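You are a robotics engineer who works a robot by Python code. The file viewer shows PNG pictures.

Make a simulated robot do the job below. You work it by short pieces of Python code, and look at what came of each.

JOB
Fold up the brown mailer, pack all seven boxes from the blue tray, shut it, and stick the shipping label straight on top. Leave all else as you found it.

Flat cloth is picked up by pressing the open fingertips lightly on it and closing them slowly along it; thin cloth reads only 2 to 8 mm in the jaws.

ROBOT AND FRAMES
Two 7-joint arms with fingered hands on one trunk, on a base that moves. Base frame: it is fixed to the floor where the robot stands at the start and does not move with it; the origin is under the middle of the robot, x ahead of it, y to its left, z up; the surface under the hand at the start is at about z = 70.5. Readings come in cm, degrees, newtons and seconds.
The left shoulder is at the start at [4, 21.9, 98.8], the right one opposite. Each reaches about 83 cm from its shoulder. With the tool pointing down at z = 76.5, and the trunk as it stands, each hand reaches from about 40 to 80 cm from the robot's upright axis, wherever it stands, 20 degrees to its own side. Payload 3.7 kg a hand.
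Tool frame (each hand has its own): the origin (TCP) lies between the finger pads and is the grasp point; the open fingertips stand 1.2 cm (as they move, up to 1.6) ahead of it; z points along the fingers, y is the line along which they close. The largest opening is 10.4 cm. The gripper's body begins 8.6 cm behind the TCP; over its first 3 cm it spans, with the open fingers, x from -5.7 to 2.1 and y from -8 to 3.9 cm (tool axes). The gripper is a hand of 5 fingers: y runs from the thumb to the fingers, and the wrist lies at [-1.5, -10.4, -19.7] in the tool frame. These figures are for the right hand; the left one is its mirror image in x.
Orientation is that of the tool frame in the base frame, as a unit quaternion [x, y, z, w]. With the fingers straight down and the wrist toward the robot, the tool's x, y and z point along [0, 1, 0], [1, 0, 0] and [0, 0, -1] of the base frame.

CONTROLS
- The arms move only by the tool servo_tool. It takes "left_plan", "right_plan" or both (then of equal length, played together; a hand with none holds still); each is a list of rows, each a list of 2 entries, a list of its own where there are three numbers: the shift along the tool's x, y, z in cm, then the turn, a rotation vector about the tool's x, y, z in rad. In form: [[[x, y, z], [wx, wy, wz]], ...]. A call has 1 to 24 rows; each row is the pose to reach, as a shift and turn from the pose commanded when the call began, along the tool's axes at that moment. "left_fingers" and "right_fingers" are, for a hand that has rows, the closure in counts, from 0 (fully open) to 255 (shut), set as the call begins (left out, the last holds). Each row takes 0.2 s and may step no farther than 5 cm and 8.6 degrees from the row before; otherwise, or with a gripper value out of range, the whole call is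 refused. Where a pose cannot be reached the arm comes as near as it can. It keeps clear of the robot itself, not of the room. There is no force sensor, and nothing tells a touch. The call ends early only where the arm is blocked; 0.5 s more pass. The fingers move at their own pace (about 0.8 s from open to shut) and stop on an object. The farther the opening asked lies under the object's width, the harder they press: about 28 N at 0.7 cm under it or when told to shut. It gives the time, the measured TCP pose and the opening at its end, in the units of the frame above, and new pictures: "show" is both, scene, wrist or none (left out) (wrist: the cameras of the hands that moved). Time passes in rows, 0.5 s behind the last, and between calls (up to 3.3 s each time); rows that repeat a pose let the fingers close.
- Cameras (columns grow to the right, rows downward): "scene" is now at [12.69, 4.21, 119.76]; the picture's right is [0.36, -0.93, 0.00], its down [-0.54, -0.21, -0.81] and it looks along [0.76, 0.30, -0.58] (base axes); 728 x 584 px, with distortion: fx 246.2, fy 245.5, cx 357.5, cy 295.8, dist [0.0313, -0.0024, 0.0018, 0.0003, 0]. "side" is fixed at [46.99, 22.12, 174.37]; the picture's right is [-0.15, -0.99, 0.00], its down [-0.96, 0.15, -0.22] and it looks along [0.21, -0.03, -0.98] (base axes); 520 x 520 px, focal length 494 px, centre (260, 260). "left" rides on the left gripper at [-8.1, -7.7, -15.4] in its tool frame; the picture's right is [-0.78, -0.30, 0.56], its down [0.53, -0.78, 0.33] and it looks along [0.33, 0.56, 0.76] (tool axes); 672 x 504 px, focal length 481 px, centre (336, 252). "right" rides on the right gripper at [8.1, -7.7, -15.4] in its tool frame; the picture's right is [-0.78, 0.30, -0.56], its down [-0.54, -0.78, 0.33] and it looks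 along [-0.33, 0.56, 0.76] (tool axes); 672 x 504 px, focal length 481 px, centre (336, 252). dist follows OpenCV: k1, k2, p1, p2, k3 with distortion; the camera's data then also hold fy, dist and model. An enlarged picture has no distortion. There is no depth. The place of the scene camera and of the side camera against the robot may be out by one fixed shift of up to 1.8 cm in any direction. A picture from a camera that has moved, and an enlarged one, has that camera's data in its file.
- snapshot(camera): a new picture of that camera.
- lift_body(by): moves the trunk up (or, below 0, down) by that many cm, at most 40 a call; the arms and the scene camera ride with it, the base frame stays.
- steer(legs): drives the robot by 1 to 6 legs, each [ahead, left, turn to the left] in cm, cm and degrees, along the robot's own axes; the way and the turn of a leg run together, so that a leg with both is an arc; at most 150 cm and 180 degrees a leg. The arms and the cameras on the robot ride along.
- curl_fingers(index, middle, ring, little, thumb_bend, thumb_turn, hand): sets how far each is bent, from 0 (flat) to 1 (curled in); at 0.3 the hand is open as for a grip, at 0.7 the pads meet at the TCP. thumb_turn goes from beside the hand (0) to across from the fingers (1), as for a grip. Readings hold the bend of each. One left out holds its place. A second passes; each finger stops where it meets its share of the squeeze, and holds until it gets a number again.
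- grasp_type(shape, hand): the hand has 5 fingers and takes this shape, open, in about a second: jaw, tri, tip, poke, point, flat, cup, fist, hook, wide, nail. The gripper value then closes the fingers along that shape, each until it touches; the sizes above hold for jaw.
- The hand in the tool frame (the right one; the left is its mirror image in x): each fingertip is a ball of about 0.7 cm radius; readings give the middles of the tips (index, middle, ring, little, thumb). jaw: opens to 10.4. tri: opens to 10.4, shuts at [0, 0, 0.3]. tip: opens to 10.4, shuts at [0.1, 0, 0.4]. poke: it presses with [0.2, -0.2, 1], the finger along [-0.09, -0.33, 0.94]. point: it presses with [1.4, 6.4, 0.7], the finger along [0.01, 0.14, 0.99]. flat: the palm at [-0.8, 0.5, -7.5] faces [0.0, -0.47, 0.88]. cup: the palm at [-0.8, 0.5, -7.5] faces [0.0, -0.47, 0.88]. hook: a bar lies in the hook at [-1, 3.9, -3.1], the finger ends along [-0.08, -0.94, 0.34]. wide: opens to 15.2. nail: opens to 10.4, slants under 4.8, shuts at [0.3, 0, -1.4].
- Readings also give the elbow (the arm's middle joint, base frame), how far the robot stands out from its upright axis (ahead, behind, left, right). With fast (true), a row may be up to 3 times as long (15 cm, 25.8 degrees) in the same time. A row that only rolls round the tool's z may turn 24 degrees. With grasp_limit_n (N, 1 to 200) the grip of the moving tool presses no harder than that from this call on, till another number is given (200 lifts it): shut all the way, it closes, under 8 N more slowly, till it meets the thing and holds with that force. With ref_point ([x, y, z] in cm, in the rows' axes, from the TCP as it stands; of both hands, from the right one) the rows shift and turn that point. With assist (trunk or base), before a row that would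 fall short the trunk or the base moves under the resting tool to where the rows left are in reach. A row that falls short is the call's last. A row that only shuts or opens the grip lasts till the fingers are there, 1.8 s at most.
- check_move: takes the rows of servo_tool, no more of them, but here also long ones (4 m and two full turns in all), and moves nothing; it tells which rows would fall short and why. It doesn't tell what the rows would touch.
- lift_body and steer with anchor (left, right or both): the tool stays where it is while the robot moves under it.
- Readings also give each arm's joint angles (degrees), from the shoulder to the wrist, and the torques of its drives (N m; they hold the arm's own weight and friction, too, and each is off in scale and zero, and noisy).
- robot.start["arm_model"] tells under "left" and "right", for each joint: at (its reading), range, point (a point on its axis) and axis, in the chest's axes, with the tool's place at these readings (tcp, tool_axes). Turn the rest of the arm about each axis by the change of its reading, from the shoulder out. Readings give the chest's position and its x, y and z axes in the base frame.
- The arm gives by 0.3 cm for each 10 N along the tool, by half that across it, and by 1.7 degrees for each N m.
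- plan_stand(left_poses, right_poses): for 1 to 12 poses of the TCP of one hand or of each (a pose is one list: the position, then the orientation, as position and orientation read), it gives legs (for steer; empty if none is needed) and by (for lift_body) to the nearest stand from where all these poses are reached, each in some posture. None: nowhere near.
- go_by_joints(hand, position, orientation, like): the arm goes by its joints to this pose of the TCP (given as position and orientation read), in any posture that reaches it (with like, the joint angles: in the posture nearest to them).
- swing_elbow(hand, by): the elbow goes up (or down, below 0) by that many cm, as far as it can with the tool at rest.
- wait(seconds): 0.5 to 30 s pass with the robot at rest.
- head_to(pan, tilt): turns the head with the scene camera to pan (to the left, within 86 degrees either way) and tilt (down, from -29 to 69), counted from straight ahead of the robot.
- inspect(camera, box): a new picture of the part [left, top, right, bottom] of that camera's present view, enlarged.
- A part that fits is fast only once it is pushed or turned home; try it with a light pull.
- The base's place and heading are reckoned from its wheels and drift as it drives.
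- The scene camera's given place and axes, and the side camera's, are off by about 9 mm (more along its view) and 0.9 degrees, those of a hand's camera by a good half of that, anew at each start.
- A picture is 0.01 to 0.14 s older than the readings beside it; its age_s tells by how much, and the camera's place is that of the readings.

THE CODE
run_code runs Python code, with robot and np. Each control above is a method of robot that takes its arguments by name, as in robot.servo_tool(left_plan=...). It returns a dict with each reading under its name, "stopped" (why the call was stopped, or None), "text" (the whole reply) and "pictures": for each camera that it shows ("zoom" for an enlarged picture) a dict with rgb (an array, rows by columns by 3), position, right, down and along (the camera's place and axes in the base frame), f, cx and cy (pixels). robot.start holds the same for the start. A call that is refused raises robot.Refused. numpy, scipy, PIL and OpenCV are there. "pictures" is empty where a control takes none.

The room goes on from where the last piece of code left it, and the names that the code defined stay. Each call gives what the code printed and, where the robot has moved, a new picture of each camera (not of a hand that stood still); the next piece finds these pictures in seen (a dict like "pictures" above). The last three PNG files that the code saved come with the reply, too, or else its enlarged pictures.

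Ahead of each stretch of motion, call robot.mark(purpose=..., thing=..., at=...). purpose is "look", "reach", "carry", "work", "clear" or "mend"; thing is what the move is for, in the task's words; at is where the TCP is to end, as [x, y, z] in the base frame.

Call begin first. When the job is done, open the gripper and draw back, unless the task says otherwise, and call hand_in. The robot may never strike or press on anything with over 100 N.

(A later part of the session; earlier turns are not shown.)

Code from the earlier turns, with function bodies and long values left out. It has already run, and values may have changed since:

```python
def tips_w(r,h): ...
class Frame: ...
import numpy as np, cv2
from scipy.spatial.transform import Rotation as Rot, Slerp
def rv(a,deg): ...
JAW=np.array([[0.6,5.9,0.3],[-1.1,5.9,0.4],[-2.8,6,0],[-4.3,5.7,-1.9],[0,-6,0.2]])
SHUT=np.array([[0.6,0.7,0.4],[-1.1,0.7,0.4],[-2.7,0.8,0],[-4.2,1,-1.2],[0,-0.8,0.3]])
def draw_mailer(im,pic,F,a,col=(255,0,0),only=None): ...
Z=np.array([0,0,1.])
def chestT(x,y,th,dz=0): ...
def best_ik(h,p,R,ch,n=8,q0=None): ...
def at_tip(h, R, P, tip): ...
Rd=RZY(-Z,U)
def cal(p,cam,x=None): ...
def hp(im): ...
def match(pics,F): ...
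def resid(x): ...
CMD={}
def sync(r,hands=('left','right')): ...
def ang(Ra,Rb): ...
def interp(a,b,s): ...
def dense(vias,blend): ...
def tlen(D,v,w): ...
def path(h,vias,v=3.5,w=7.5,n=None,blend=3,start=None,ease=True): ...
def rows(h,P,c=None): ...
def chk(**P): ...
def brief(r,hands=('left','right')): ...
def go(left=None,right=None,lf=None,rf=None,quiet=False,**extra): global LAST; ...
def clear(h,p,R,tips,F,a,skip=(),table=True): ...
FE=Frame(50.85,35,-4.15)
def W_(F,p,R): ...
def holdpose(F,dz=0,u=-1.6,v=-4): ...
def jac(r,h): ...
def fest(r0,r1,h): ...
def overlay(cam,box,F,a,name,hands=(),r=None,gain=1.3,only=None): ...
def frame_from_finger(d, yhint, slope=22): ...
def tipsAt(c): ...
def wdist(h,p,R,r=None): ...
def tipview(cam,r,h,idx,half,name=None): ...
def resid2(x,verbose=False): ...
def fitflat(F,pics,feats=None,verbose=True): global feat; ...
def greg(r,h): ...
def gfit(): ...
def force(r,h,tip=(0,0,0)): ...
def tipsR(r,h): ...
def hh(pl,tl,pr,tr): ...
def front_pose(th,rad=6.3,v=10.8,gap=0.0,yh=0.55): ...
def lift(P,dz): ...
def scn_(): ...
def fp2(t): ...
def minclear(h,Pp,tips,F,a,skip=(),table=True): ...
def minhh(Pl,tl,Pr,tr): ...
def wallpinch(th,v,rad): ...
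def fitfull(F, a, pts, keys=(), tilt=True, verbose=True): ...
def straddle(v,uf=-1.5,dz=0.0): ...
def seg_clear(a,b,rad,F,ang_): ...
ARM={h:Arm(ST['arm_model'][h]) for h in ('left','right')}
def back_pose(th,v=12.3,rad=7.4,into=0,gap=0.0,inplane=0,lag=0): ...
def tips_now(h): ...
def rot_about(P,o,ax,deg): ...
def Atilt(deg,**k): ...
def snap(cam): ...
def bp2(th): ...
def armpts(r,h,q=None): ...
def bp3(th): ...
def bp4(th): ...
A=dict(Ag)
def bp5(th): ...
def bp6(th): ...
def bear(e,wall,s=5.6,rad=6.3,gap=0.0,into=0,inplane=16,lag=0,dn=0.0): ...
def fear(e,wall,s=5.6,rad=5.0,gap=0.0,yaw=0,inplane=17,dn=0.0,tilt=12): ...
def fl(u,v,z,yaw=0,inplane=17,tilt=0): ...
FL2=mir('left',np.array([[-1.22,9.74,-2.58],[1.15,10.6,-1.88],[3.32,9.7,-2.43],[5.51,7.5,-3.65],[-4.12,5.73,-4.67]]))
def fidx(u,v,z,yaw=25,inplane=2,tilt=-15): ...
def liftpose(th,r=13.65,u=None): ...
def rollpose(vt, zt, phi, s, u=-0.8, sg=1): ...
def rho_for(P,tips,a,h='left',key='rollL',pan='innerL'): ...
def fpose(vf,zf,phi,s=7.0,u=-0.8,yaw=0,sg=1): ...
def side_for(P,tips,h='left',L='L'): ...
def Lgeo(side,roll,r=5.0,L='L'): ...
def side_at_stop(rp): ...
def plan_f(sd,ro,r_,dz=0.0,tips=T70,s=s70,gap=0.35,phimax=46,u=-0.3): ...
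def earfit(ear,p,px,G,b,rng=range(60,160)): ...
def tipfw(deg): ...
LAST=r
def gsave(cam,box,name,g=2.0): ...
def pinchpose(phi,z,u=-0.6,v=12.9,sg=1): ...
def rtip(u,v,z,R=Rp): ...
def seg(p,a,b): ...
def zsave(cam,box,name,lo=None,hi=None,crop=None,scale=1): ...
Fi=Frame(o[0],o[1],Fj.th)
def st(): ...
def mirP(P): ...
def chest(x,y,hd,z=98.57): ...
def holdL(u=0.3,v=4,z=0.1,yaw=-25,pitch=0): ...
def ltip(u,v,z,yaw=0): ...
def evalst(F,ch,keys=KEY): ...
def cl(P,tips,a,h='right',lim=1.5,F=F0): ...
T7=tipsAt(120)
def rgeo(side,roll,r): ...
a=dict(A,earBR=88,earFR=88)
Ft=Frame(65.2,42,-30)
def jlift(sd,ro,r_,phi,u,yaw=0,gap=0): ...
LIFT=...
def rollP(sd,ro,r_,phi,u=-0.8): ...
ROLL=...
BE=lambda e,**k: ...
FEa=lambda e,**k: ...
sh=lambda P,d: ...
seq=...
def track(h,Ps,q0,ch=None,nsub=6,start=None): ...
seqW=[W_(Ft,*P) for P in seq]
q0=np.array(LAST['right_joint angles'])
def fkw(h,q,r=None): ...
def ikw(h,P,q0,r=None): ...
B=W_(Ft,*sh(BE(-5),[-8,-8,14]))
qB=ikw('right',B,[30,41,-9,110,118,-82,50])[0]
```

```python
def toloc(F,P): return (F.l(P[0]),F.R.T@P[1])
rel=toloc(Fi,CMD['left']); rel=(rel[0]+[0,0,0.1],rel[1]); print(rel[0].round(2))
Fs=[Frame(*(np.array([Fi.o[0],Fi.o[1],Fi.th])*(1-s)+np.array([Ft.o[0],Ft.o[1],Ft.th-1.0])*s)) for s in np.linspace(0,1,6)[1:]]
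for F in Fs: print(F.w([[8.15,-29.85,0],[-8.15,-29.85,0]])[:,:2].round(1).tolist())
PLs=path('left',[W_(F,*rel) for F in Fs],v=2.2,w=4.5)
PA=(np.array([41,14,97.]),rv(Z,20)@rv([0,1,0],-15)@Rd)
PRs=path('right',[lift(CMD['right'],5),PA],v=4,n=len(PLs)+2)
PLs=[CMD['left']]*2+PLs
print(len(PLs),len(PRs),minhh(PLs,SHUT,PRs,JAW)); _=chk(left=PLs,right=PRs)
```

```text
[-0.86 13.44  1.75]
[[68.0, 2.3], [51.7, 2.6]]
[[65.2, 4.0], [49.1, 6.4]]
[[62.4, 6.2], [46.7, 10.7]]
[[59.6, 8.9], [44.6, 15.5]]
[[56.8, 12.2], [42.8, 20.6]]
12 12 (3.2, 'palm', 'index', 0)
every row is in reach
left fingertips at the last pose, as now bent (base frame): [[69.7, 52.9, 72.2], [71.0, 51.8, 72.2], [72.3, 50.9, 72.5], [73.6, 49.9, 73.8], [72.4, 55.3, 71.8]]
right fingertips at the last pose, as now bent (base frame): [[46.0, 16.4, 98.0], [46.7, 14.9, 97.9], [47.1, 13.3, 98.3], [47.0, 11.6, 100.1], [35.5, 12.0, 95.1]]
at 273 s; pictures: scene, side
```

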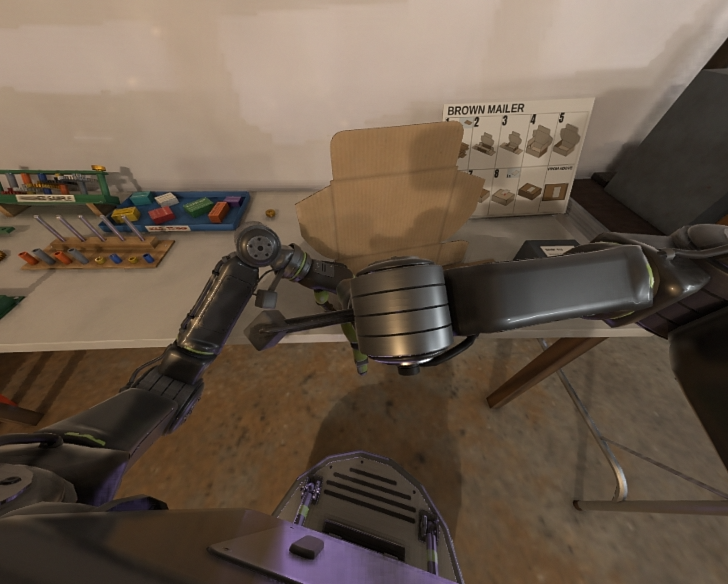

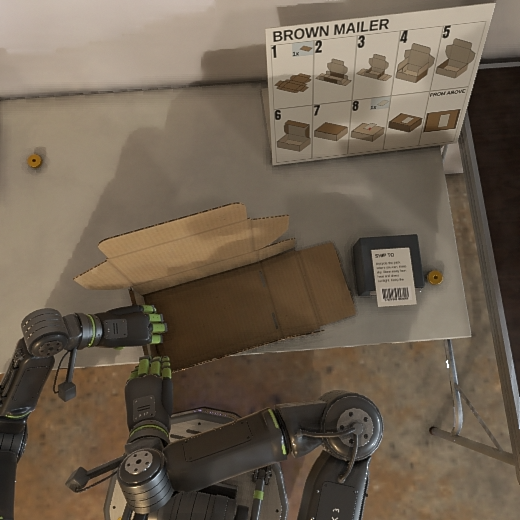

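```python
robot.mark(purpose='carry',thing='mailer: turn it so its right side panel overhangs the table edge',at=list(np.round(PLs[-1][0],1)))
r=go(left=PLs,right=PRs,lf=255)
```

```text
TEXT: ["left joints allow a turn about the tool's z of: [20.0, -270.0]", "right joints allow a turn about the tool's z of: [340.0, -10.0]"]
left p [71.31 53.95 72.23] err [-0.07 -0.02 -0.02] rot [ 0.  -0.2 -0.1] w 0.87 
   q [63.3, 32.9, -36.2, 45.4, 91.9, -110.4, -98.9] tau [23.93, 3.49, 4.72, 4.01, 0.66, -0.34, 0.0] 
   tips [[-0.5, 1.29, 0.39], [1.04, 0.79, 0.33], [2.8, 0.58, -0.12], [4.27, 0.89, -1.18], [-0.07, -0.91, 0.2]] [0.66, 0.69, 0.71, 0.7, 0.68, 1.0]
right p [40.99 13.93 96.72] err [-0.01 -0.07 -0.28] rot [ 0.1  0.1 -0.1] w 9.68 
   q [85.2, 75.3, -48.0, 132.4, -83.5, 69.1, -157.6] tau [6.71, -1.76, 5.91, -4.09, -0.37, -0.77, 0.12] 
   tips [[0.54, 5.77, 0.32], [-1.12, 5.88, 0.37], [-2.67, 5.92, 0.02], [-4.31, 5.65, -1.94], [-0.02, -5.92, 0.11]] [0.3, 0.3, 0.3, 0.31, 0.35, 0.97]
t 276.3 stopped None chest [12.1, 44.87, 98.34]
at 276 s; pictures: scene, right, left, side
```

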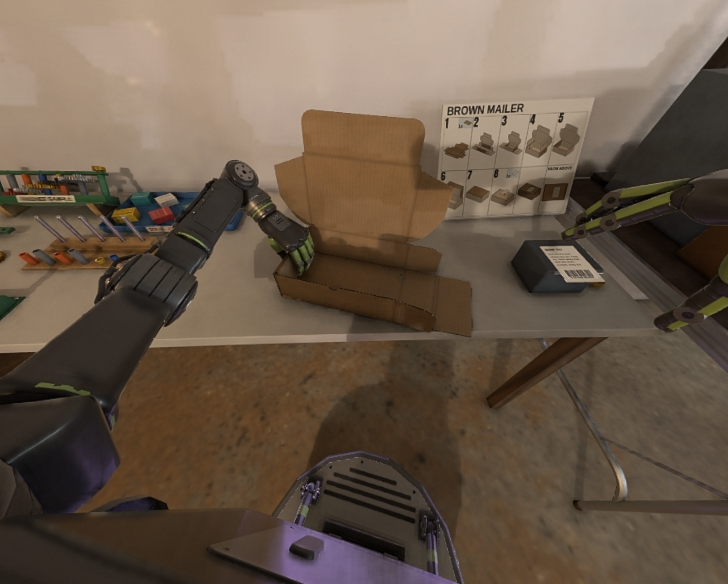

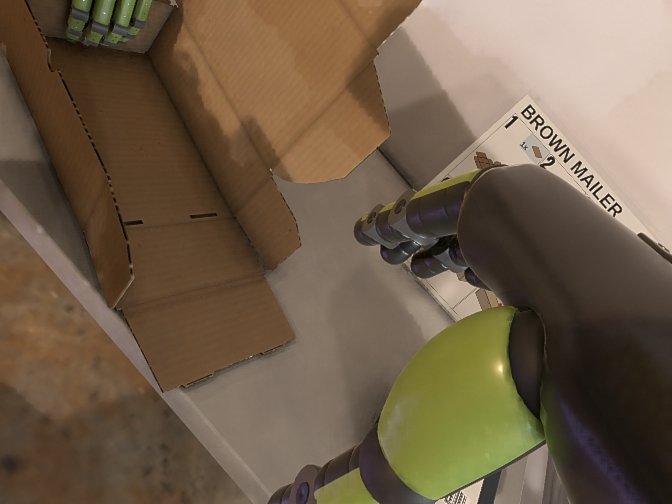

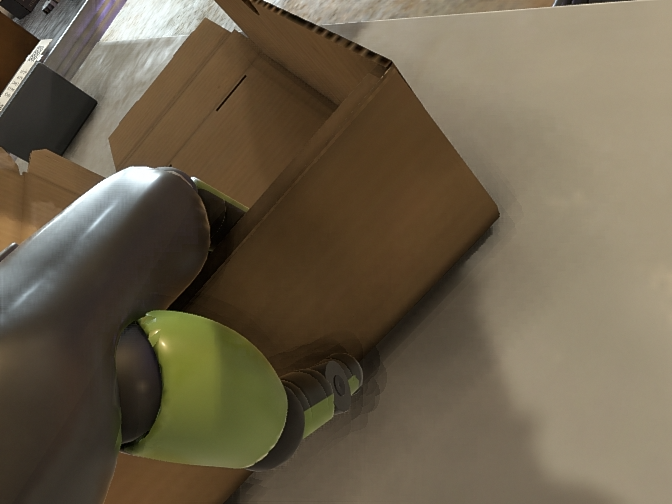

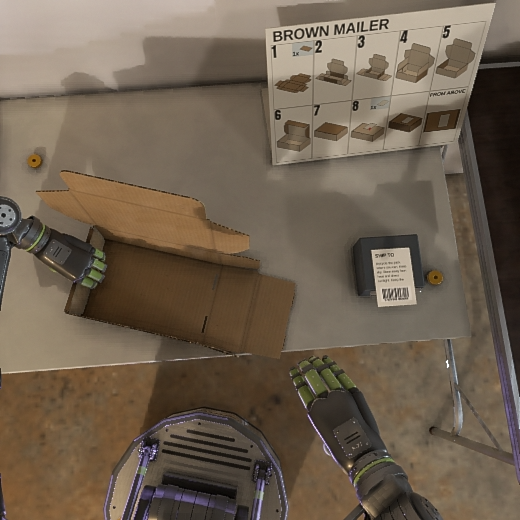

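```python
qa=zsave('side',[180,240,310,370],'t1.png',0,200)
qb=zsave('side',[50,205,180,335],'t2.png',0,200)
```

```text
at 279 s; pictures: t1.png, t2.png
```

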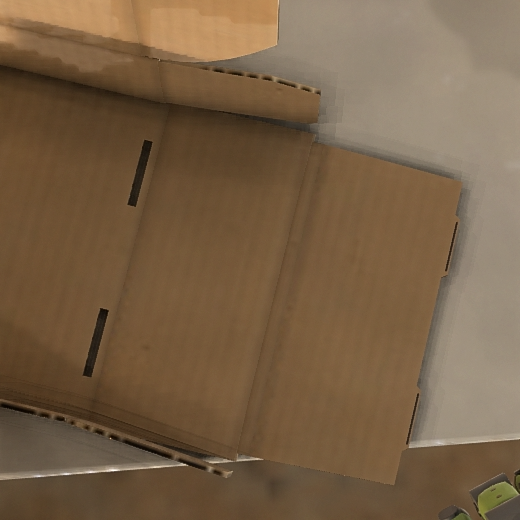

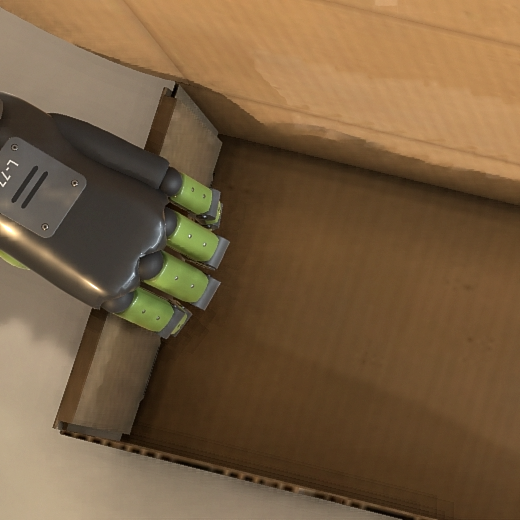

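```python
def fitR(q,pix,F):
    nm=[('base',(6.4,-12.72)),('base',(2.9,-12.72)),('base',(-2.9,-12.72)),('base',(-6.4,-12.72)),('innerR',(8.15,-29.45)),('innerR',(-8.15,-29.45))]
    G,_=fitfull(F,A,[(q,n,uv,p) for (n,uv),p in zip(nm,pix) if p is not None],(),tilt=False); return G
Fj=fitR(qa,[(148,141),(132,206),(105,309),(87,376),(461,180),(394,485)],Ft)
def kin(G,d=(0.0,0.3)): return Frame(G.o[0]+d[0],G.o[1]+d[1],G.th)
Fi=kin(Fj); print('left tips',Fi.l(tips_w(LAST,'left')).round(2).tolist())
print(FE.l(Fi.w([[-8.15,-29.45,0],[-8.65,-13.35,0],[-5.8,-12.7,0]])).round(1))
rel=toloc(Fi,CMD['left'])
Ft=Frame(64.8,41.5,-30); PLs=path('left',[W_(Ft,*rel)],v=1.5,w=3); print(len(PLs),PLs[-1][0],FE.l(Ft.w([[-8.15,-29.45,0],[-8.65,-13.35,0],[-5.8,-12.7,0]])).round(1)); _=chk(left=PLs)
```

```text
{'x': 66.63, 'y': 41.31, 'th': -22.38} res [0.05 0.07 0.08 0.06 0.06 0.08]
left tips [[-1.22, 12.05, 1.52], [0.4, 12.1, 1.51], [2.16, 11.86, 1.93], [3.52, 11.29, 3.03], [-0.19, 14.05, 1.41]]
[[ -1.7 -17.7   0. ]
 [  2.9  -2.2   0. ]
 [  5.8  -2.5   0. ]]
4 [71.15 53.11 72.25] [[ -6.7 -15.5   0. ]
 [ -0.2  -0.8   0. ]
 [  2.7  -1.4   0. ]]
every row is in reach
left fingertips at the last pose, as now bent (base frame): [[69.7, 52.6, 72.2], [71.2, 51.8, 72.1], [72.6, 50.7, 72.5], [73.4, 49.6, 73.7], [71.6, 53.8, 72.0]]
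at 281 s; pictures: scene, side
```

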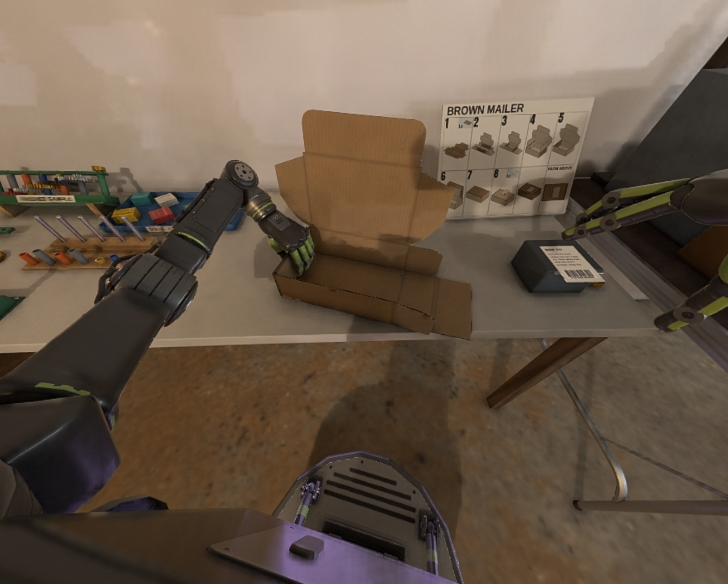

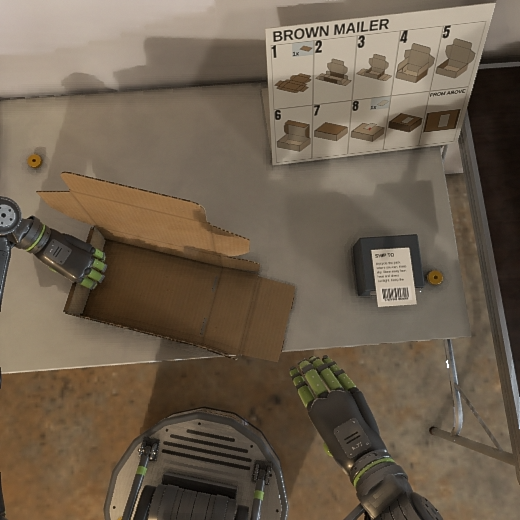

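```python
Ft=Frame(65.0,41.5,-29); PLs=path('left',[W_(Ft,*rel)],v=1.5,w=3)
PLs=[lift(P,-0.1) for P in PLs]
r=go(left=PLs)
qa=zsave('side',[170,255,300,385],'t1.png',0,200)
```

```text
TEXT: ["left joints allow a turn about the tool's z of: [10.0, -280.0]"]
left p [70.98 53.14 72.28] err [-0.17 -0.08  0.13] rot [0.3 0.  0.1] w 0.87 
   q [66.1, 29.8, -38.5, 40.4, 90.3, -113.7, -105.0] tau [25.39, 2.66, 3.96, 3.9, 0.59, -0.47, -0.01] 
   tips [[-0.65, 1.32, 0.34], [1.14, 0.84, 0.29], [2.8, 0.58, -0.12], [4.27, 0.89, -1.18], [-0.07, -0.91, 0.2]] [0.67, 0.7, 0.71, 0.7, 0.68, 1.0]
t 284.0 stopped None chest [12.11, 44.85, 98.34]
at 284 s; pictures: scene, left, side, t1.png
```

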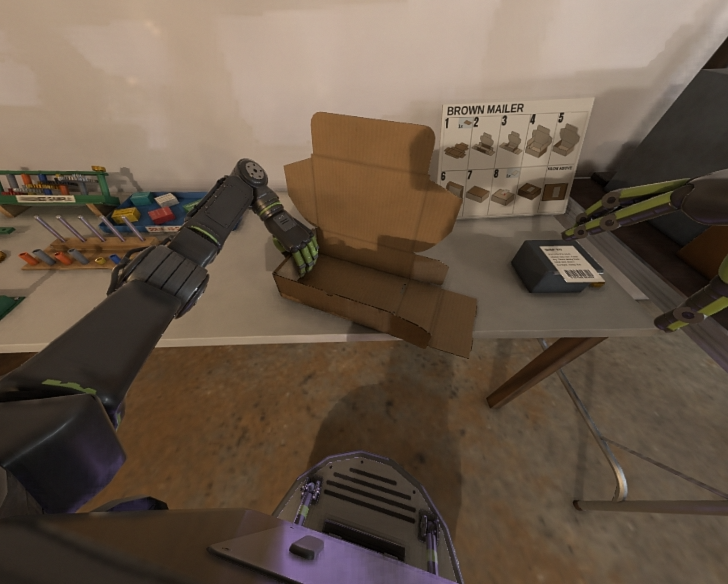

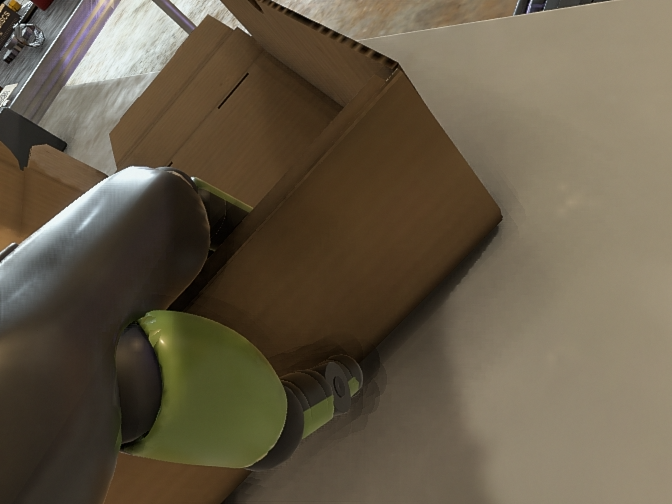

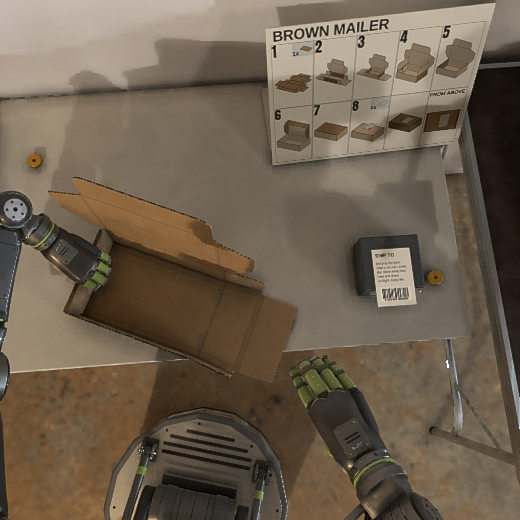

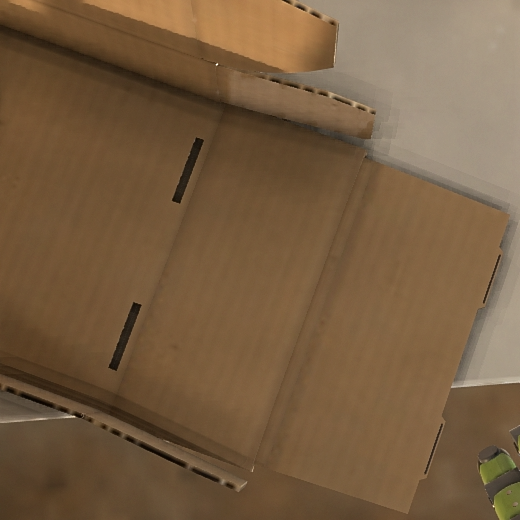

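```python
Fj=fitR(qa,[(200,139),(176,202),(138,303),(113,369),(509,213),(408,514)],Ft); Fi=kin(Fj)
print(FE.l(Fi.w([[-8.15,-29.45,0],[-8.65,-13.35,0],[-5.8,-12.7,0]])).round(1))
B=(np.array([42,11,95.]),W_(Fi,*BE(-5))[1]); qB=ikw('right',B,[30,41,-9,110,118,-82,50])[0]; print(qB.round(0))
robot.mark(purpose='reach',thing='right back ear of the mailer',at=list(B[0]))
r=robot.go_by_joints(hand='right',position=list(map(float,B[0])),orientation=list(map(float,Rot.from_matrix(B[1]).as_quat())),like=list(map(float,qB)))
LAST=r; CMD['right']=B; brief(r,('right',)); print(r['text'][:200])
```

```text
{'x': 64.99, 'y': 41.17, 'th': -28.71} res [0.03 0.06 0.1  0.05 0.05 0.08]
[[ -6.  -15.9   0. ]
 [  0.2  -1.1   0. ]
 [  3.1  -1.7   0. ]]
[ 41.  49. -10.  91. 129. -94.  41.]
right p [42.11 10.95 95.02] err [ 0.11 -0.05  0.02] rot [ 0.2 -0.1  0.1] w 9.68 
   q [67.7, 69.5, -60.1, 91.6, 155.2, -77.3, 20.6] tau [9.48, 3.13, 7.6, -1.47, 0.91, 0.33, 0.0] 
   tips [[0.54, 5.77, 0.32], [-1.12, 5.88, 0.37], [-2.67, 5.92, 0.02], [-4.31, 5.65, -1.94], [-0.02, -5.92, 0.11]] [0.3, 0.3, 0.3, 0.31, 0.35, 0.97]
t 290.1 stopped None chest [12.2, 44.83, 98.27]
time: 290.1
left_position: [71.0, 53.14, 72.32]
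left_orientation: [0.921, -0.383, -0.028, 0.062]
left_gripper_width: 0.72
left_shape: jaw
left_bend: [0.66, 0.7, 0.71, 0.7, 0.68, 1.0]
left_fingertips:
at 290 s; pictures: scene, right, side
```

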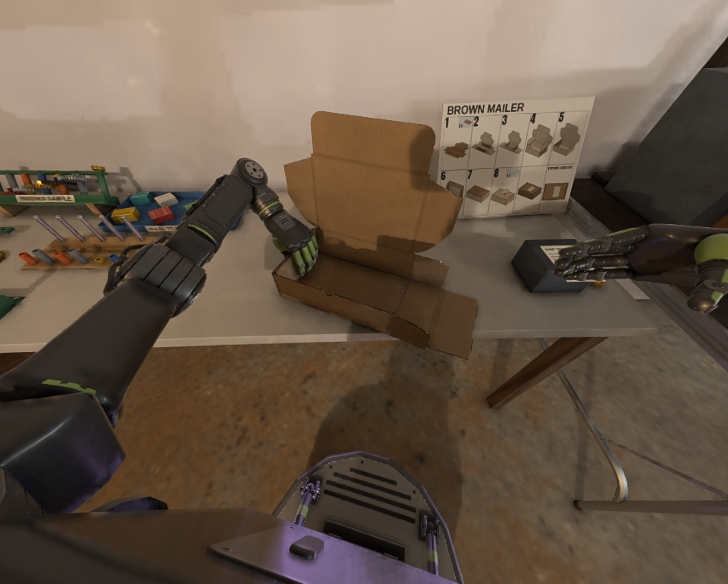

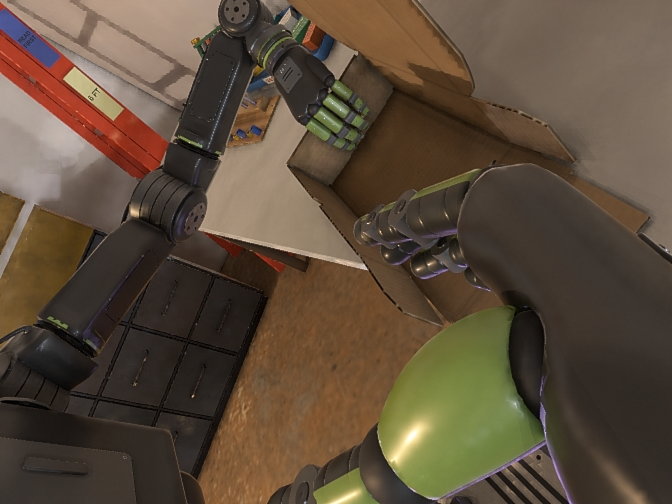

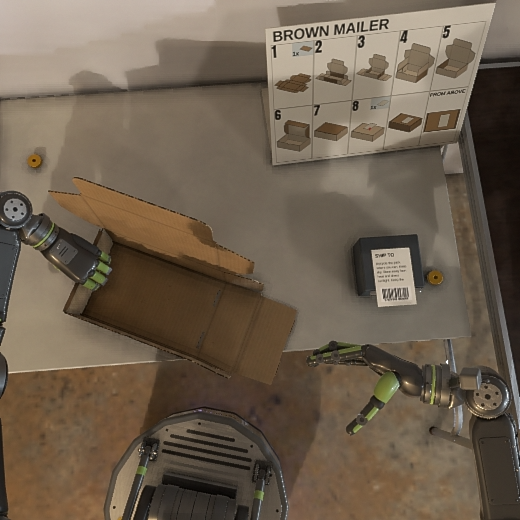

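```python
A.update(front=89,back=86)
L0=CMD['left']; PHw=W_(Fi,*holdL(v=3.0,z=0.1))
L1=lift(L0,5.0); L2=(L0[0]+[0,0,9.3]+Fi.R@[-0.3,-0.8,0],rv(Z,8)@L0[1]); L3=(Fi.w([0.2,6.0,10.5]),interp(L0,PHw,0.75)[1]); L4=lift(PHw,4.5); L5=PHw
Pa=path('left',[L1,L2],v=2.5,blend=1); Pb=path('left',[L3,L4,lift(L5,1.2)],start=L2,v=3,w=7,blend=2)+[lift(L5,0.5),L5]
T2=tipsAt(200)
print(len(Pa),minclear('left',Pa,T2,Fi,A)); print(len(Pb),minclear('left',Pb[:-3],T2,Fi,A))
BE=lambda e,**k: mirP(bear(e,86,**dict(dict(s=6.6,rad=5.5),**k)))
Rv=[W_(Fi,*sh(BE(-5),[0.5,-6,4])),W_(Fi,*sh(BE(-5),[1.6,-3.5,0.5])),W_(Fi,*sh(BE(-5),[1.5,0,0]))]
Pr=path('right',Rv,n=len(Pa)+len(Pb)-3,blend=2); print(minclear('right',Pr,FL2,Fi,A))
print([ (P[0]+P[1]@FL2[3]).round(1).tolist() for P in Pr[-6:]], [(P[0]+P[1]@[-1.5,-10.4,-19.7]).round(1).tolist() for P in Pr[-3:]])
_=chk(left=Pa+Pb[:-3],right=Pr)
overlay('side',[30,150,330,450],Fi.__class__(Fj.o[0],Fj.o[1],Fj.th),A,'s_z.png')
```

```text
6 {'innerL': (0.26, 'index', 0), 'earFL': (0.56, 'index', 0), 'sideL': (0.59, 'thumb', 3), 'stripL': (0.61, 'indexP', 0), 'earBL': (1.08, 'middle', 0), 'table': (1.4, 'thumb', 0), 'base': (1.54, 'middle', 0), 'wingL': (1.85, 'wrist', 0)}
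15 {'stripL': (1.49, 'thumb', 2), 'innerL': (1.49, 'thumb', 2), 'sideL': (1.5, 'thumb', 1)}
{'earBR': (1.14, 'ring', 17), 'table': (1.6, 'little', 17), 'innerR': (2.45, 'little', 17)}
[[60.1, 10.9, 75.4], [60.8, 11.5, 74.4], [61.5, 12.3, 73.5], [62.1, 13.4, 73.1], [62.7, 14.4, 72.9], [63.0, 15.0, 72.8]] [[52.2, -6.2, 83.5], [52.7, -5.2, 83.4], [53.0, -4.6, 83.3]]
every row is in reach
left fingertips at the last pose, as now bent (base frame): [[66.8, 42.5, 74.4], [68.0, 44.0, 74.4], [69.2, 45.1, 74.8], [70.5, 45.7, 75.9], [66.0, 44.6, 74.4]]
right fingertips at the last pose, as now bent (base frame): [[61.2, 19.5, 78.6], [60.9, 19.2, 76.9], [60.8, 18.5, 75.4], [61.0, 16.4, 74.2], [50.4, 15.5, 81.0]]
at 292 s; pictures: scene, side, s_z.png
```

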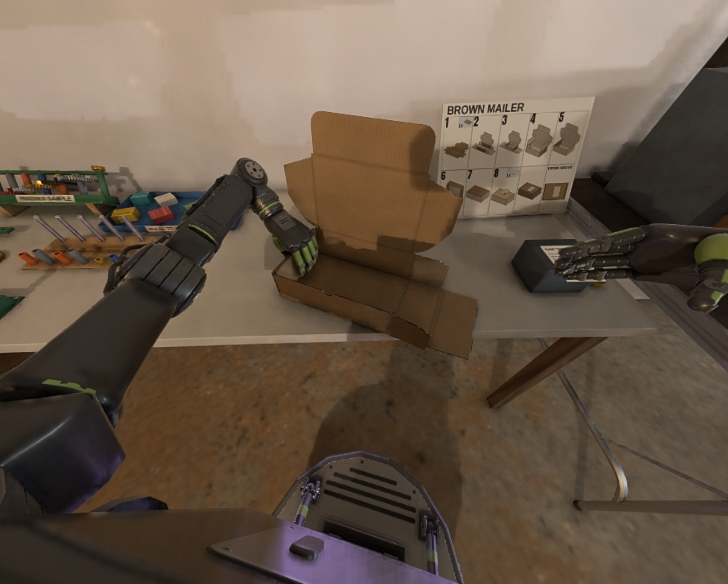

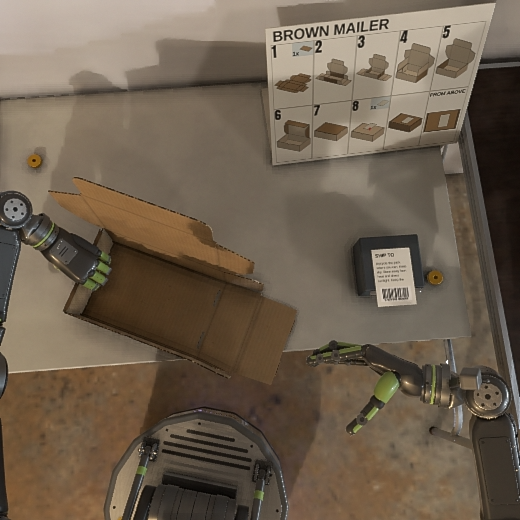

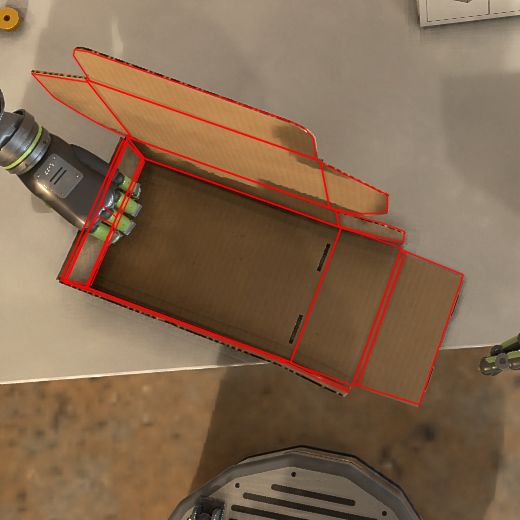

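```python
LAST=robot.grasp_type(shape='flat',hand='right')
PHw=W_(Fi,*holdL(v=3.0,z=-1.2)); L4=lift(PHw,5.8)
Pb=path('left',[L3,L4,lift(PHw,2.2)],start=L2,v=3,w=7,blend=2)+[lift(PHw,1.0),PHw]
Pr=path('right',Rv,n=len(Pa)+len(Pb),blend=2)
robot.mark(purpose='reach',thing='mailer floor (left hand holds it) and right back ear',at=list(np.round(Rv[-1][0],1)))
r=go(left=[L0]+Pa,right=[CMD['right']]+Pr[:len(Pa)],lf=200,quiet=True,grasp_limit_n=200)
r=go(left=Pb,right=Pr[len(Pa):],lf=255)
print(force(LAST,'left')[0],force(LAST,'right',FL2[1])[0])
overlay('side',[30,150,330,450],Fj,A,'s_z.png',hands=('left','right'))
```

```text
TEXT: ["left joints allow a turn about the tool's z of: [20.0, -270.0]", "right joints allow a turn about the tool's z of: [90.0, -90.0]"]
TEXT: ["left joints allow a turn about the tool's z of: [170.0, -160.0]", "right joints allow a turn about the tool's z of: [90.0, -60.0]"]
left p [66.66 43.77 71.79] err [-0.04 -0.19  1.19] rot [-0.8 -0.5 -0.1] w 0.0 
   q [55.3, 49.1, -57.1, 105.0, 60.7, -63.4, 15.0] tau [6.53, 5.33, -0.31, -0.38, -0.24, -1.5, -0.14] 
   tips [[-0.58, -0.02, 0.29], [1.36, 0.27, 0.2], [2.76, 0.39, 0.07], [4.28, 0.58, -1.16], [0.18, 0.44, -0.11]] [0.72, 0.72, 0.71, 0.71, 0.73, 1.0]
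right p [55.73 17.3  79.51] err [-0.15  0.07  0.03] rot [-0.1 -0.   0. ] w 9.58 
   q [60.1, 38.5, -62.4, 61.9, 141.7, -74.4, 6.9] tau [14.88, 1.33, 6.66, 1.08, 0.93, 0.12, -0.05] 
   tips [[1.07, 9.6, -2.48], [-1.12, 10.58, -1.91], [-3.32, 9.82, -2.35], [-5.43, 7.32, -3.35], [4.0, 5.6, -4.75]] [0.01, 0.0, 0.0, 0.02, 0.7, 0.0]
t 301.4 stopped None chest [12.19, 44.79, 98.48]
[-1.1  -1.01 19.74] [-1.32 -1.35  1.55]
at 302 s; pictures: scene, right, left, side, s_z.png
```

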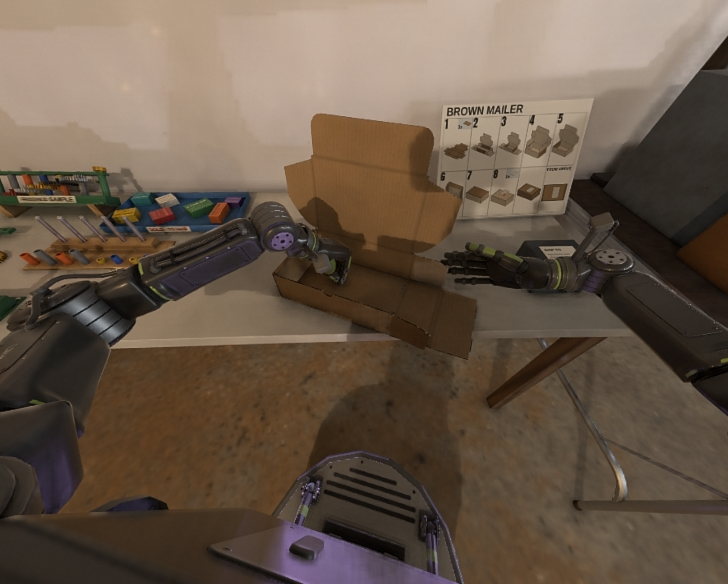

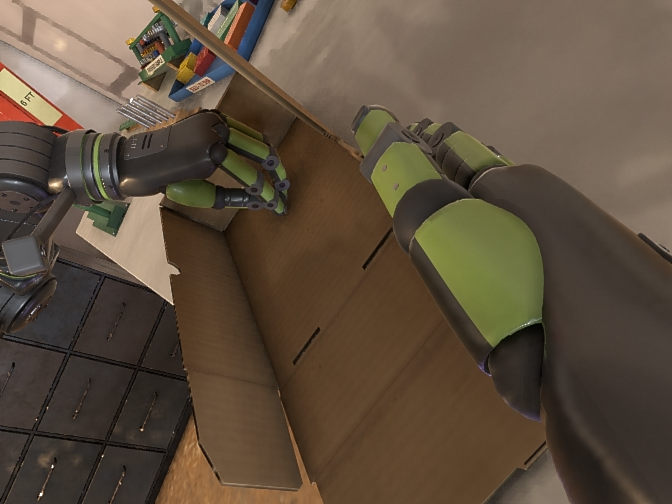

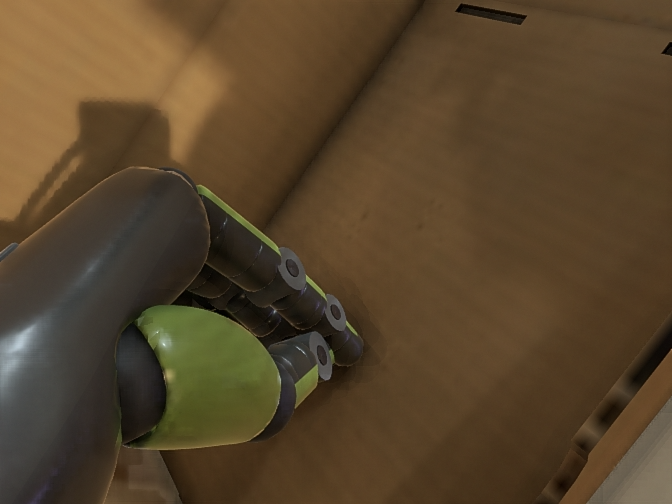

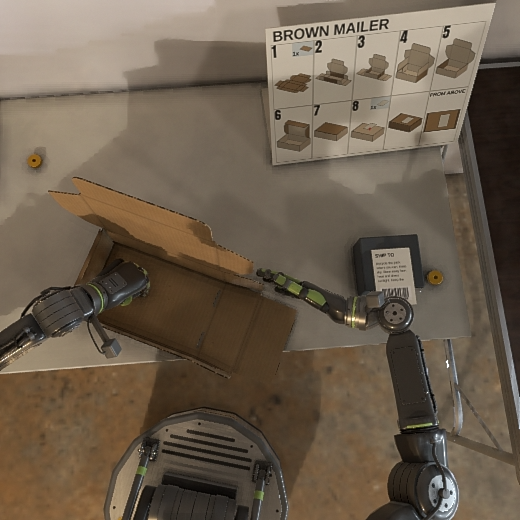

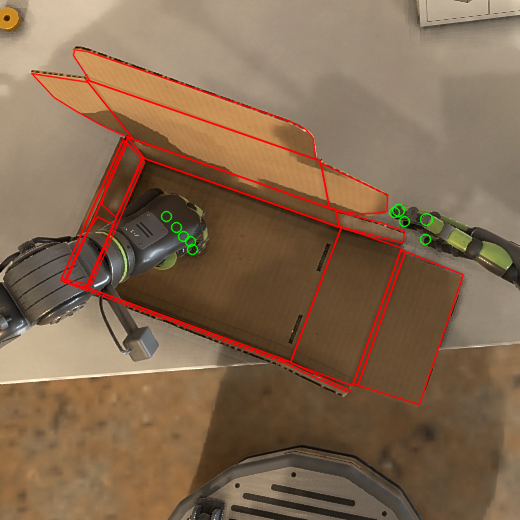

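```python
sw=[W_(Fi,*BE(e,s=6.4)) for e in [-5,10,25,40,55,70,85,100,115,128,140,150]]
back=[W_(Fi,*sh(BE(150,s=6.4),[-1.5,-4,0])),W_(Fi,*sh(BE(150,s=6.4),[-4.5,-10.5,0.3]))]
Pr=sw+path('right',back,start=sw[-1],v=3,blend=1.5)
PH2=lift(PHw,-0.3)
robot.mark(purpose='work',thing='right back ear of the mailer: fold it in',at=list(np.round(sw[-1][0],1)))
r=go(left=[PH2]*len(Pr),right=Pr)
print(force(LAST,'left')[0])
A['earBR']=88
overlay('side',[130,200,300,370],Fj,A,'s_z.png',hands=('right',))
```

```text
TEXT: ["left joints allow a turn about the tool's z of: [170.0, -160.0]", "right joints allow a turn about the tool's z of: [130.0, -100.0]"]
left p [66.73 43.73 71.8 ] err [ 0.03 -0.23  1.5 ] rot [-1.  -0.9 -0.2] w 0.0 
   q [55.2, 49.1, -57.1, 104.8, 60.4, -63.0, 14.8] tau [3.44, 4.53, -2.6, -0.92, 0.03, -2.06, -0.15] 
   tips [[-0.65, -0.11, 0.14], [0.99, 0.19, 0.28], [2.76, 0.39, 0.07], [4.28, 0.58, -1.16], [0.04, 0.41, -0.16]] [0.72, 0.72, 0.71, 0.71, 0.74, 1.0]
right p [46.35 23.57 80.29] err [-0.12 -0.09  0.13] rot [-0.1 -0.1  0.1] w 9.58 
   q [50.3, 53.7, -62.4, 96.9, 141.1, -55.8, 13.7] tau [10.8, 2.28, 7.33, -0.1, 0.67, 0.07, -0.09] 
   tips [[1.07, 9.6, -2.48], [-0.98, 10.56, -1.85], [-3.28, 9.73, -2.47], [-5.43, 7.32, -3.35], [4.0, 5.6, -4.75]] [0.01, 0.0, 0.0, 0.03, 0.7, 0.0]
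t 306.4 stopped None chest [11.9, 44.84, 98.45]
[-0.51 -0.05 25.83]
at 306 s; pictures: scene, right, side, s_z.png
```

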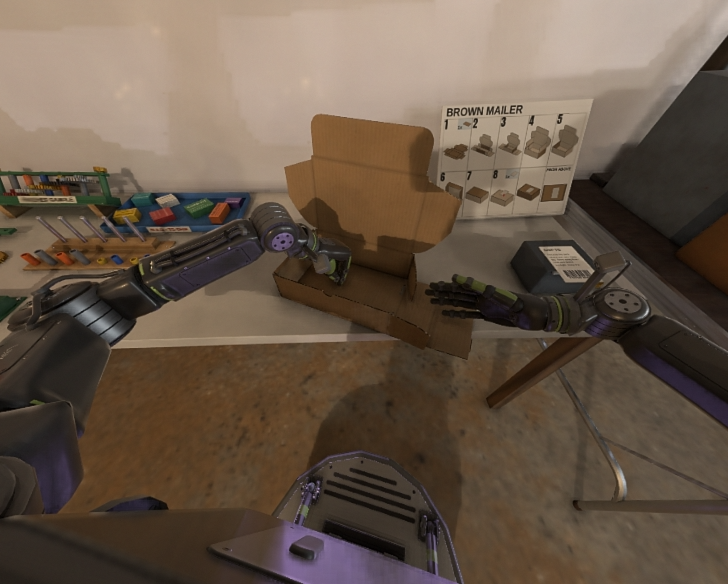

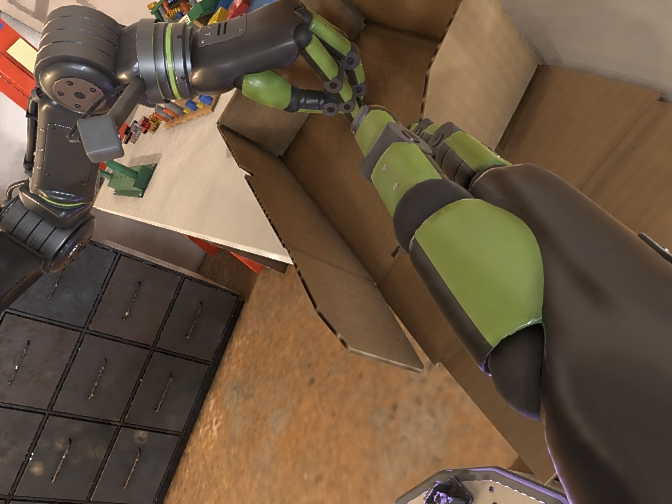

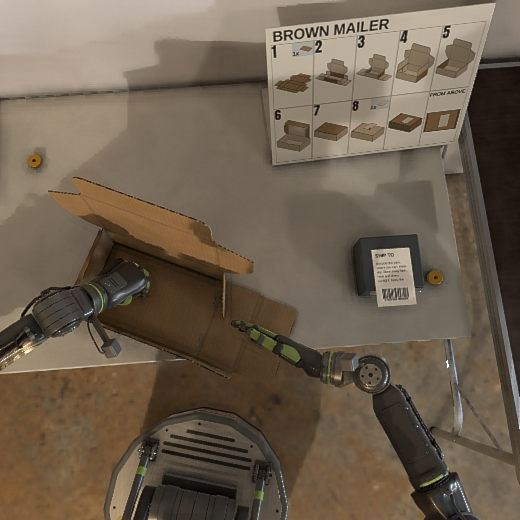

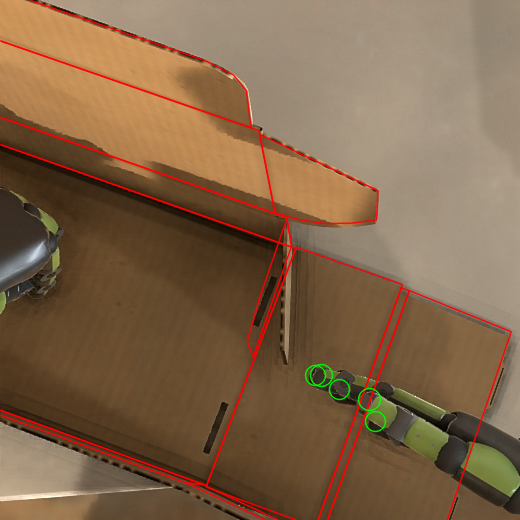

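```python
A['earBR']=72
for e,into in [(72,0),(100,4),(130,10),(150,15),(165,18),(174,20)]:
    P=BE(e,s=6.2,into=into); print('b',e,cl(P,FL2,dict(A,earBR=e),F=Fi),hh(holdL(v=3),SHUT,P,FL2), (P[0]+P[1]@FL2[1]).round(1),(P[0]+P[1]@[-1.5,-10.4,-19.7]).round(1))
FEa=lambda e,wall=88,**k: mirP(fear(e,wall,**dict(dict(s=6.3,rad=5.3),**k)))
for e,yaw in [(-8,0),(45,0),(90,0),(120,-6),(150,-14),(165,-18),(174,-20)]:
  for tilt in [12,3]:
    P=FEa(e,yaw=yaw,tilt=tilt); print('f',e,tilt,cl(P,FL2,dict(A,earBR=85,earFR=e,front=88),F=Fi),hh(holdL(v=3),SHUT,P,FL2), (P[0]+P[1]@FL2[1]).round(1),(P[0]+P[1]@[-1.5,-10.4,-19.7]).round(1))
```

```text
b 72 {'earBR': (0.05, 'middle')} (15.3, 'indexP', 'middle') [  3.4 -15.8   6. ] [  3.1 -42.4  13.3]
b 100 {'earBR': (0.07, 'middle')} (12.3, 'indexP', 'middle') [  2.8 -12.9   6. ] [  4.3 -39.4  13.2]
b 130 {'earBR': (0.07, 'middle')} (9.3, 'indexP', 'middle') [ 3.7 -9.8  5.9] [  8.  -36.   12.9]
b 150 {'earBR': (0.07, 'middle'), 'wingR': (0.99, 'palm')} (8.0, 'indexP', 'middle') [ 5.2 -8.2  5.8] [ 11.7 -34.   12.7]
b 165 {'wingR': (-0.82, 'indexP'), 'back': (-0.14, 'littleM'), 'earBR': (-0.14, 'littleM'), 'lid': (-0.1, 'indexP')} (7.7, 'indexP', 'middle') [ 6.6 -7.3  5.7] [ 14.5 -32.8  12.5]
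b 174 {'earBR': (-1.0, 'middleM'), 'back': (-0.97, 'middleP'), 'lid': (-0.96, 'indexM'), 'wingR': (-0.76, 'indexP')} (7.8, 'indexP', 'middle') [ 7.5 -7.   5.7] [ 16.3 -32.2  12.4]
f -8 12 {'earFR': (-0.31, 'ring')} (17.8, 'cam', 'index') [-10.6 -19.2   5.3] [-13.  -45.6  12.7]
f -8 3 {'earFR': (-0.14, 'middle')} (17.8, 'cam', 'index') [-10.6 -19.2   5.3] [-11.8 -45.6  13. ]
f 45 12 {'earFR': (0.07, 'middle'), 'innerR': (1.22, 'little'), 'stripR': (1.42, 'little')} (17.6, 'cam', 'index') [ -5.  -18.1   5.5] [ -7.4 -44.6  12.9]
f 45 3 {'earFR': (0.07, 'middle'), 'innerR': (1.28, 'little'), 'stripR': (1.48, 'little')} (17.7, 'cam', 'index') [ -5.  -18.1   5.5] [ -6.2 -44.6  13.2]
f 90 12 {'earFR': (0.06, 'middle'), 'sideR': (1.35, 'little')} (14.3, 'indexP', 'middle') [ -2.6 -13.9   5.6] [ -5.  -40.4  13. ]
f 90 3 {'earFR': (0.06, 'middle'), 'sideR': (1.4, 'little')} (14.3, 'indexP', 'middle') [ -2.6 -13.9   5.6] [ -3.8 -40.4  13.3]
f 120 12 {'earFR': (0.05, 'middle'), 'sideR': (1.46, 'little')} (11.4, 'indexP', 'middle') [ -3.  -10.7   5.6] [ -2.7 -37.   13.6]
f 120 3 {'earFR': (0.04, 'middle'), 'sideR': (1.46, 'little')} (11.3, 'palm', 'index') [ -3.  -10.7   5.6] [ -1.4 -37.   13.4]
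f 150 12 {'earFR': (0.03, 'middle')} (10.0, 'palm', 'index') [-5.  -8.1  5.5] [ -1.1 -33.9  14.3]
f 150 3 {'earFR': (0.02, 'middle'), 'base': (1.47, 'little')} (9.8, 'palm', 'index') [-5.  -8.1  5.5] [  0.2 -33.9  13.6]
f 165 12 {'earFR': (0.02, 'middle'), 'front': (1.43, 'index')} (8.9, 'cam', 'thumb') [-6.4 -7.2  5.5] [ -0.8 -32.6  14.6]
f 165 3 {'earFR': (0.01, 'middle'), 'base': (1.46, 'little')} (9.3, 'cam', 'thumb') [-6.4 -7.2  5.5] [  0.5 -32.6  13.6]
f 174 12 {'earFR': (0.01, 'middle'), 'front': (0.52, 'index')} (8.4, 'cam', 'thumb') [-7.3 -6.9  5.4] [ -0.9 -32.   14.8]
f 174 3 {'earFR': (0.0, 'middle'), 'front': (0.65, 'middle'), 'base': (1.45, 'little')} (8.7, 'cam', 'thumb') [-7.4 -6.9  5.4] [  0.5 -32.   13.6]
at 306 s; pictures: none, as the robot has not moved
```

```python
BL=[(72,0),(90,-3),(110,-8),(130,-13),(147,-18),(160,-22),(168,-24),(173,-25)]
for e,into in BL:
    P=BE(e,s=6.2,into=into); print('b',e,cl(P,FL2,dict(A,earBR=e),F=Fi),hh(holdL(v=3),SHUT,P,FL2), (P[0]+P[1]@FL2[1]).round(1),(P[0]+P[1]@[-1.5,-10.4,-19.7]).round(1))
sw=[W_(Fi,*BE(e,s=6.2,into=i)) for e,i in BL]
out=[W_(Fi,*sh(BE(130,s=6.2,into=-18),[-1.0,-1.5,0])),W_(Fi,*sh(BE(72,s=6.2,into=-6),[-3.5,-2,0.2]))]
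Pr=sw+path('right',out,start=sw[-1],v=3,blend=1.5)
print(len(Pr),minclear('right',Pr[8:],FL2,Fi,dict(A,earBR=180),skip=('earBR',))); _=chk(right=Pr)
```

```text
b 72 {'earBR': (0.05, 'middle')} (15.3, 'indexP', 'middle') [  3.4 -15.8   6. ] [  3.1 -42.4  13.3]
b 90 {'earBR': (0.06, 'middle')} (13.4, 'indexP', 'middle') [  2.8 -13.9   6. ] [  1.1 -40.4  13.4]
b 110 {'earBR': (0.06, 'middle')} (11.2, 'indexP', 'middle') [  2.9 -11.8   6. ] [ -1.1 -38.   13.5]
b 130 {'earBR': (0.07, 'middle')} (9.3, 'indexP', 'middle') [ 3.7 -9.7  5.9] [ -2.5 -35.5  13.6]
b 147 {'earBR': (0.07, 'middle')} (8.1, 'indexP', 'middle') [ 4.9 -8.3  5.9] [ -3.5 -33.4  13.6]
b 160 {'earBR': (0.07, 'middle')} (7.7, 'indexP', 'middle') [ 6.1 -7.5  5.8] [ -4.1 -31.9  13.7]
b 168 {'earBR': (0.06, 'middle'), 'back': (1.33, 'middle')} (7.7, 'indexP', 'middle') [ 6.9 -7.2  5.7] [ -4.1 -31.2  13.7]
b 173 {'earBR': (0.06, 'middle'), 'back': (0.81, 'middle'), 'lid': (1.31, 'index')} (7.8, 'indexP', 'middle') [ 7.4 -7.   5.7] [ -4.  -30.8  13.6]
15 {'base': (1.63, 'little', 0), 'sideR': (1.71, 'little', 1), 'back': (1.72, 'middle', 0), 'table': (1.89, 'little', 0), 'stripR': (1.93, 'little', 5), 'innerR': (1.96, 'little', 6), 'lid': (2.2, 'index', 0)}
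every row is in reach
right fingertips at the last pose, as now bent (base frame): [[55.9, 25.7, 79.1], [56.4, 25.9, 76.8], [55.2, 24.8, 74.9], [52.8, 22.9, 73.6], [53.3, 23.2, 83.2]]
at 306 s; pictures: scene, side
```

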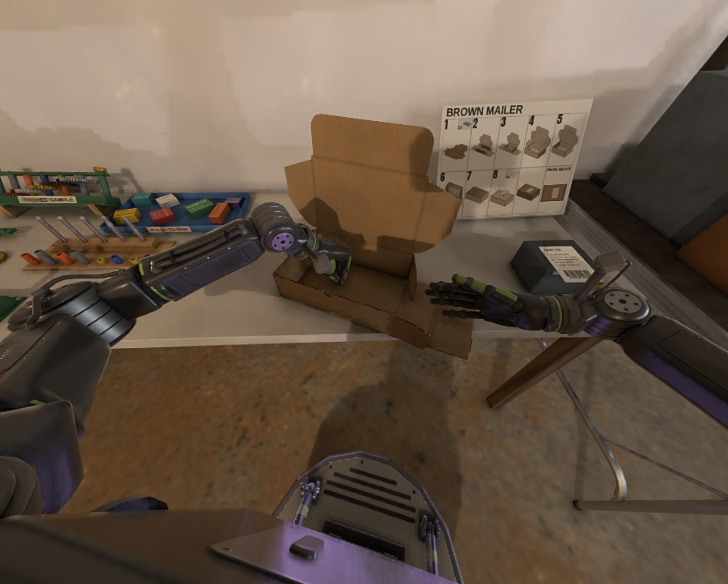

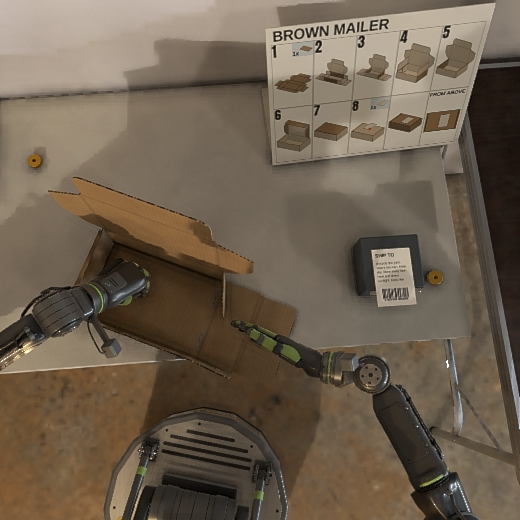

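```python
robot.mark(purpose='work',thing='right back ear of the mailer: crease it further so it stays in',at=list(np.round(sw[-2][0],1)))
r=go(right=sw[:-1])
print(force(LAST,'left')[0],force(LAST,'right',FL2[1])[0])
overlay('side',[130,200,300,370],Fj,dict(A,earBR=168),'s_z.png',hands=('right',))
```

```text
TEXT: ["right joints allow a turn about the tool's z of: [160.0, -130.0]"]
right p [57.6  34.82 78.93] err [0.12 0.05 0.07] rot [ 0.1  0.2 -0.1] w 9.58 
   q [72.3, 39.5, -93.8, 102.8, 104.8, -7.8, 57.7] tau [12.06, -0.15, 7.99, -0.43, -0.17, 1.18, -0.05] 
   tips [[1.07, 9.6, -2.48], [-0.98, 10.58, -1.91], [-3.28, 9.73, -2.47], [-5.37, 7.39, -3.42], [4.0, 5.6, -4.75]] [0.0, 0.01, 0.0, 0.02, 0.7, 0.0]
t 308.2 stopped None chest [11.93, 44.88, 98.44]
[-0.69 -0.52 25.98] [-12.25  -3.81   5.43]
at 308 s; pictures: scene, right, side, s_z.png
```

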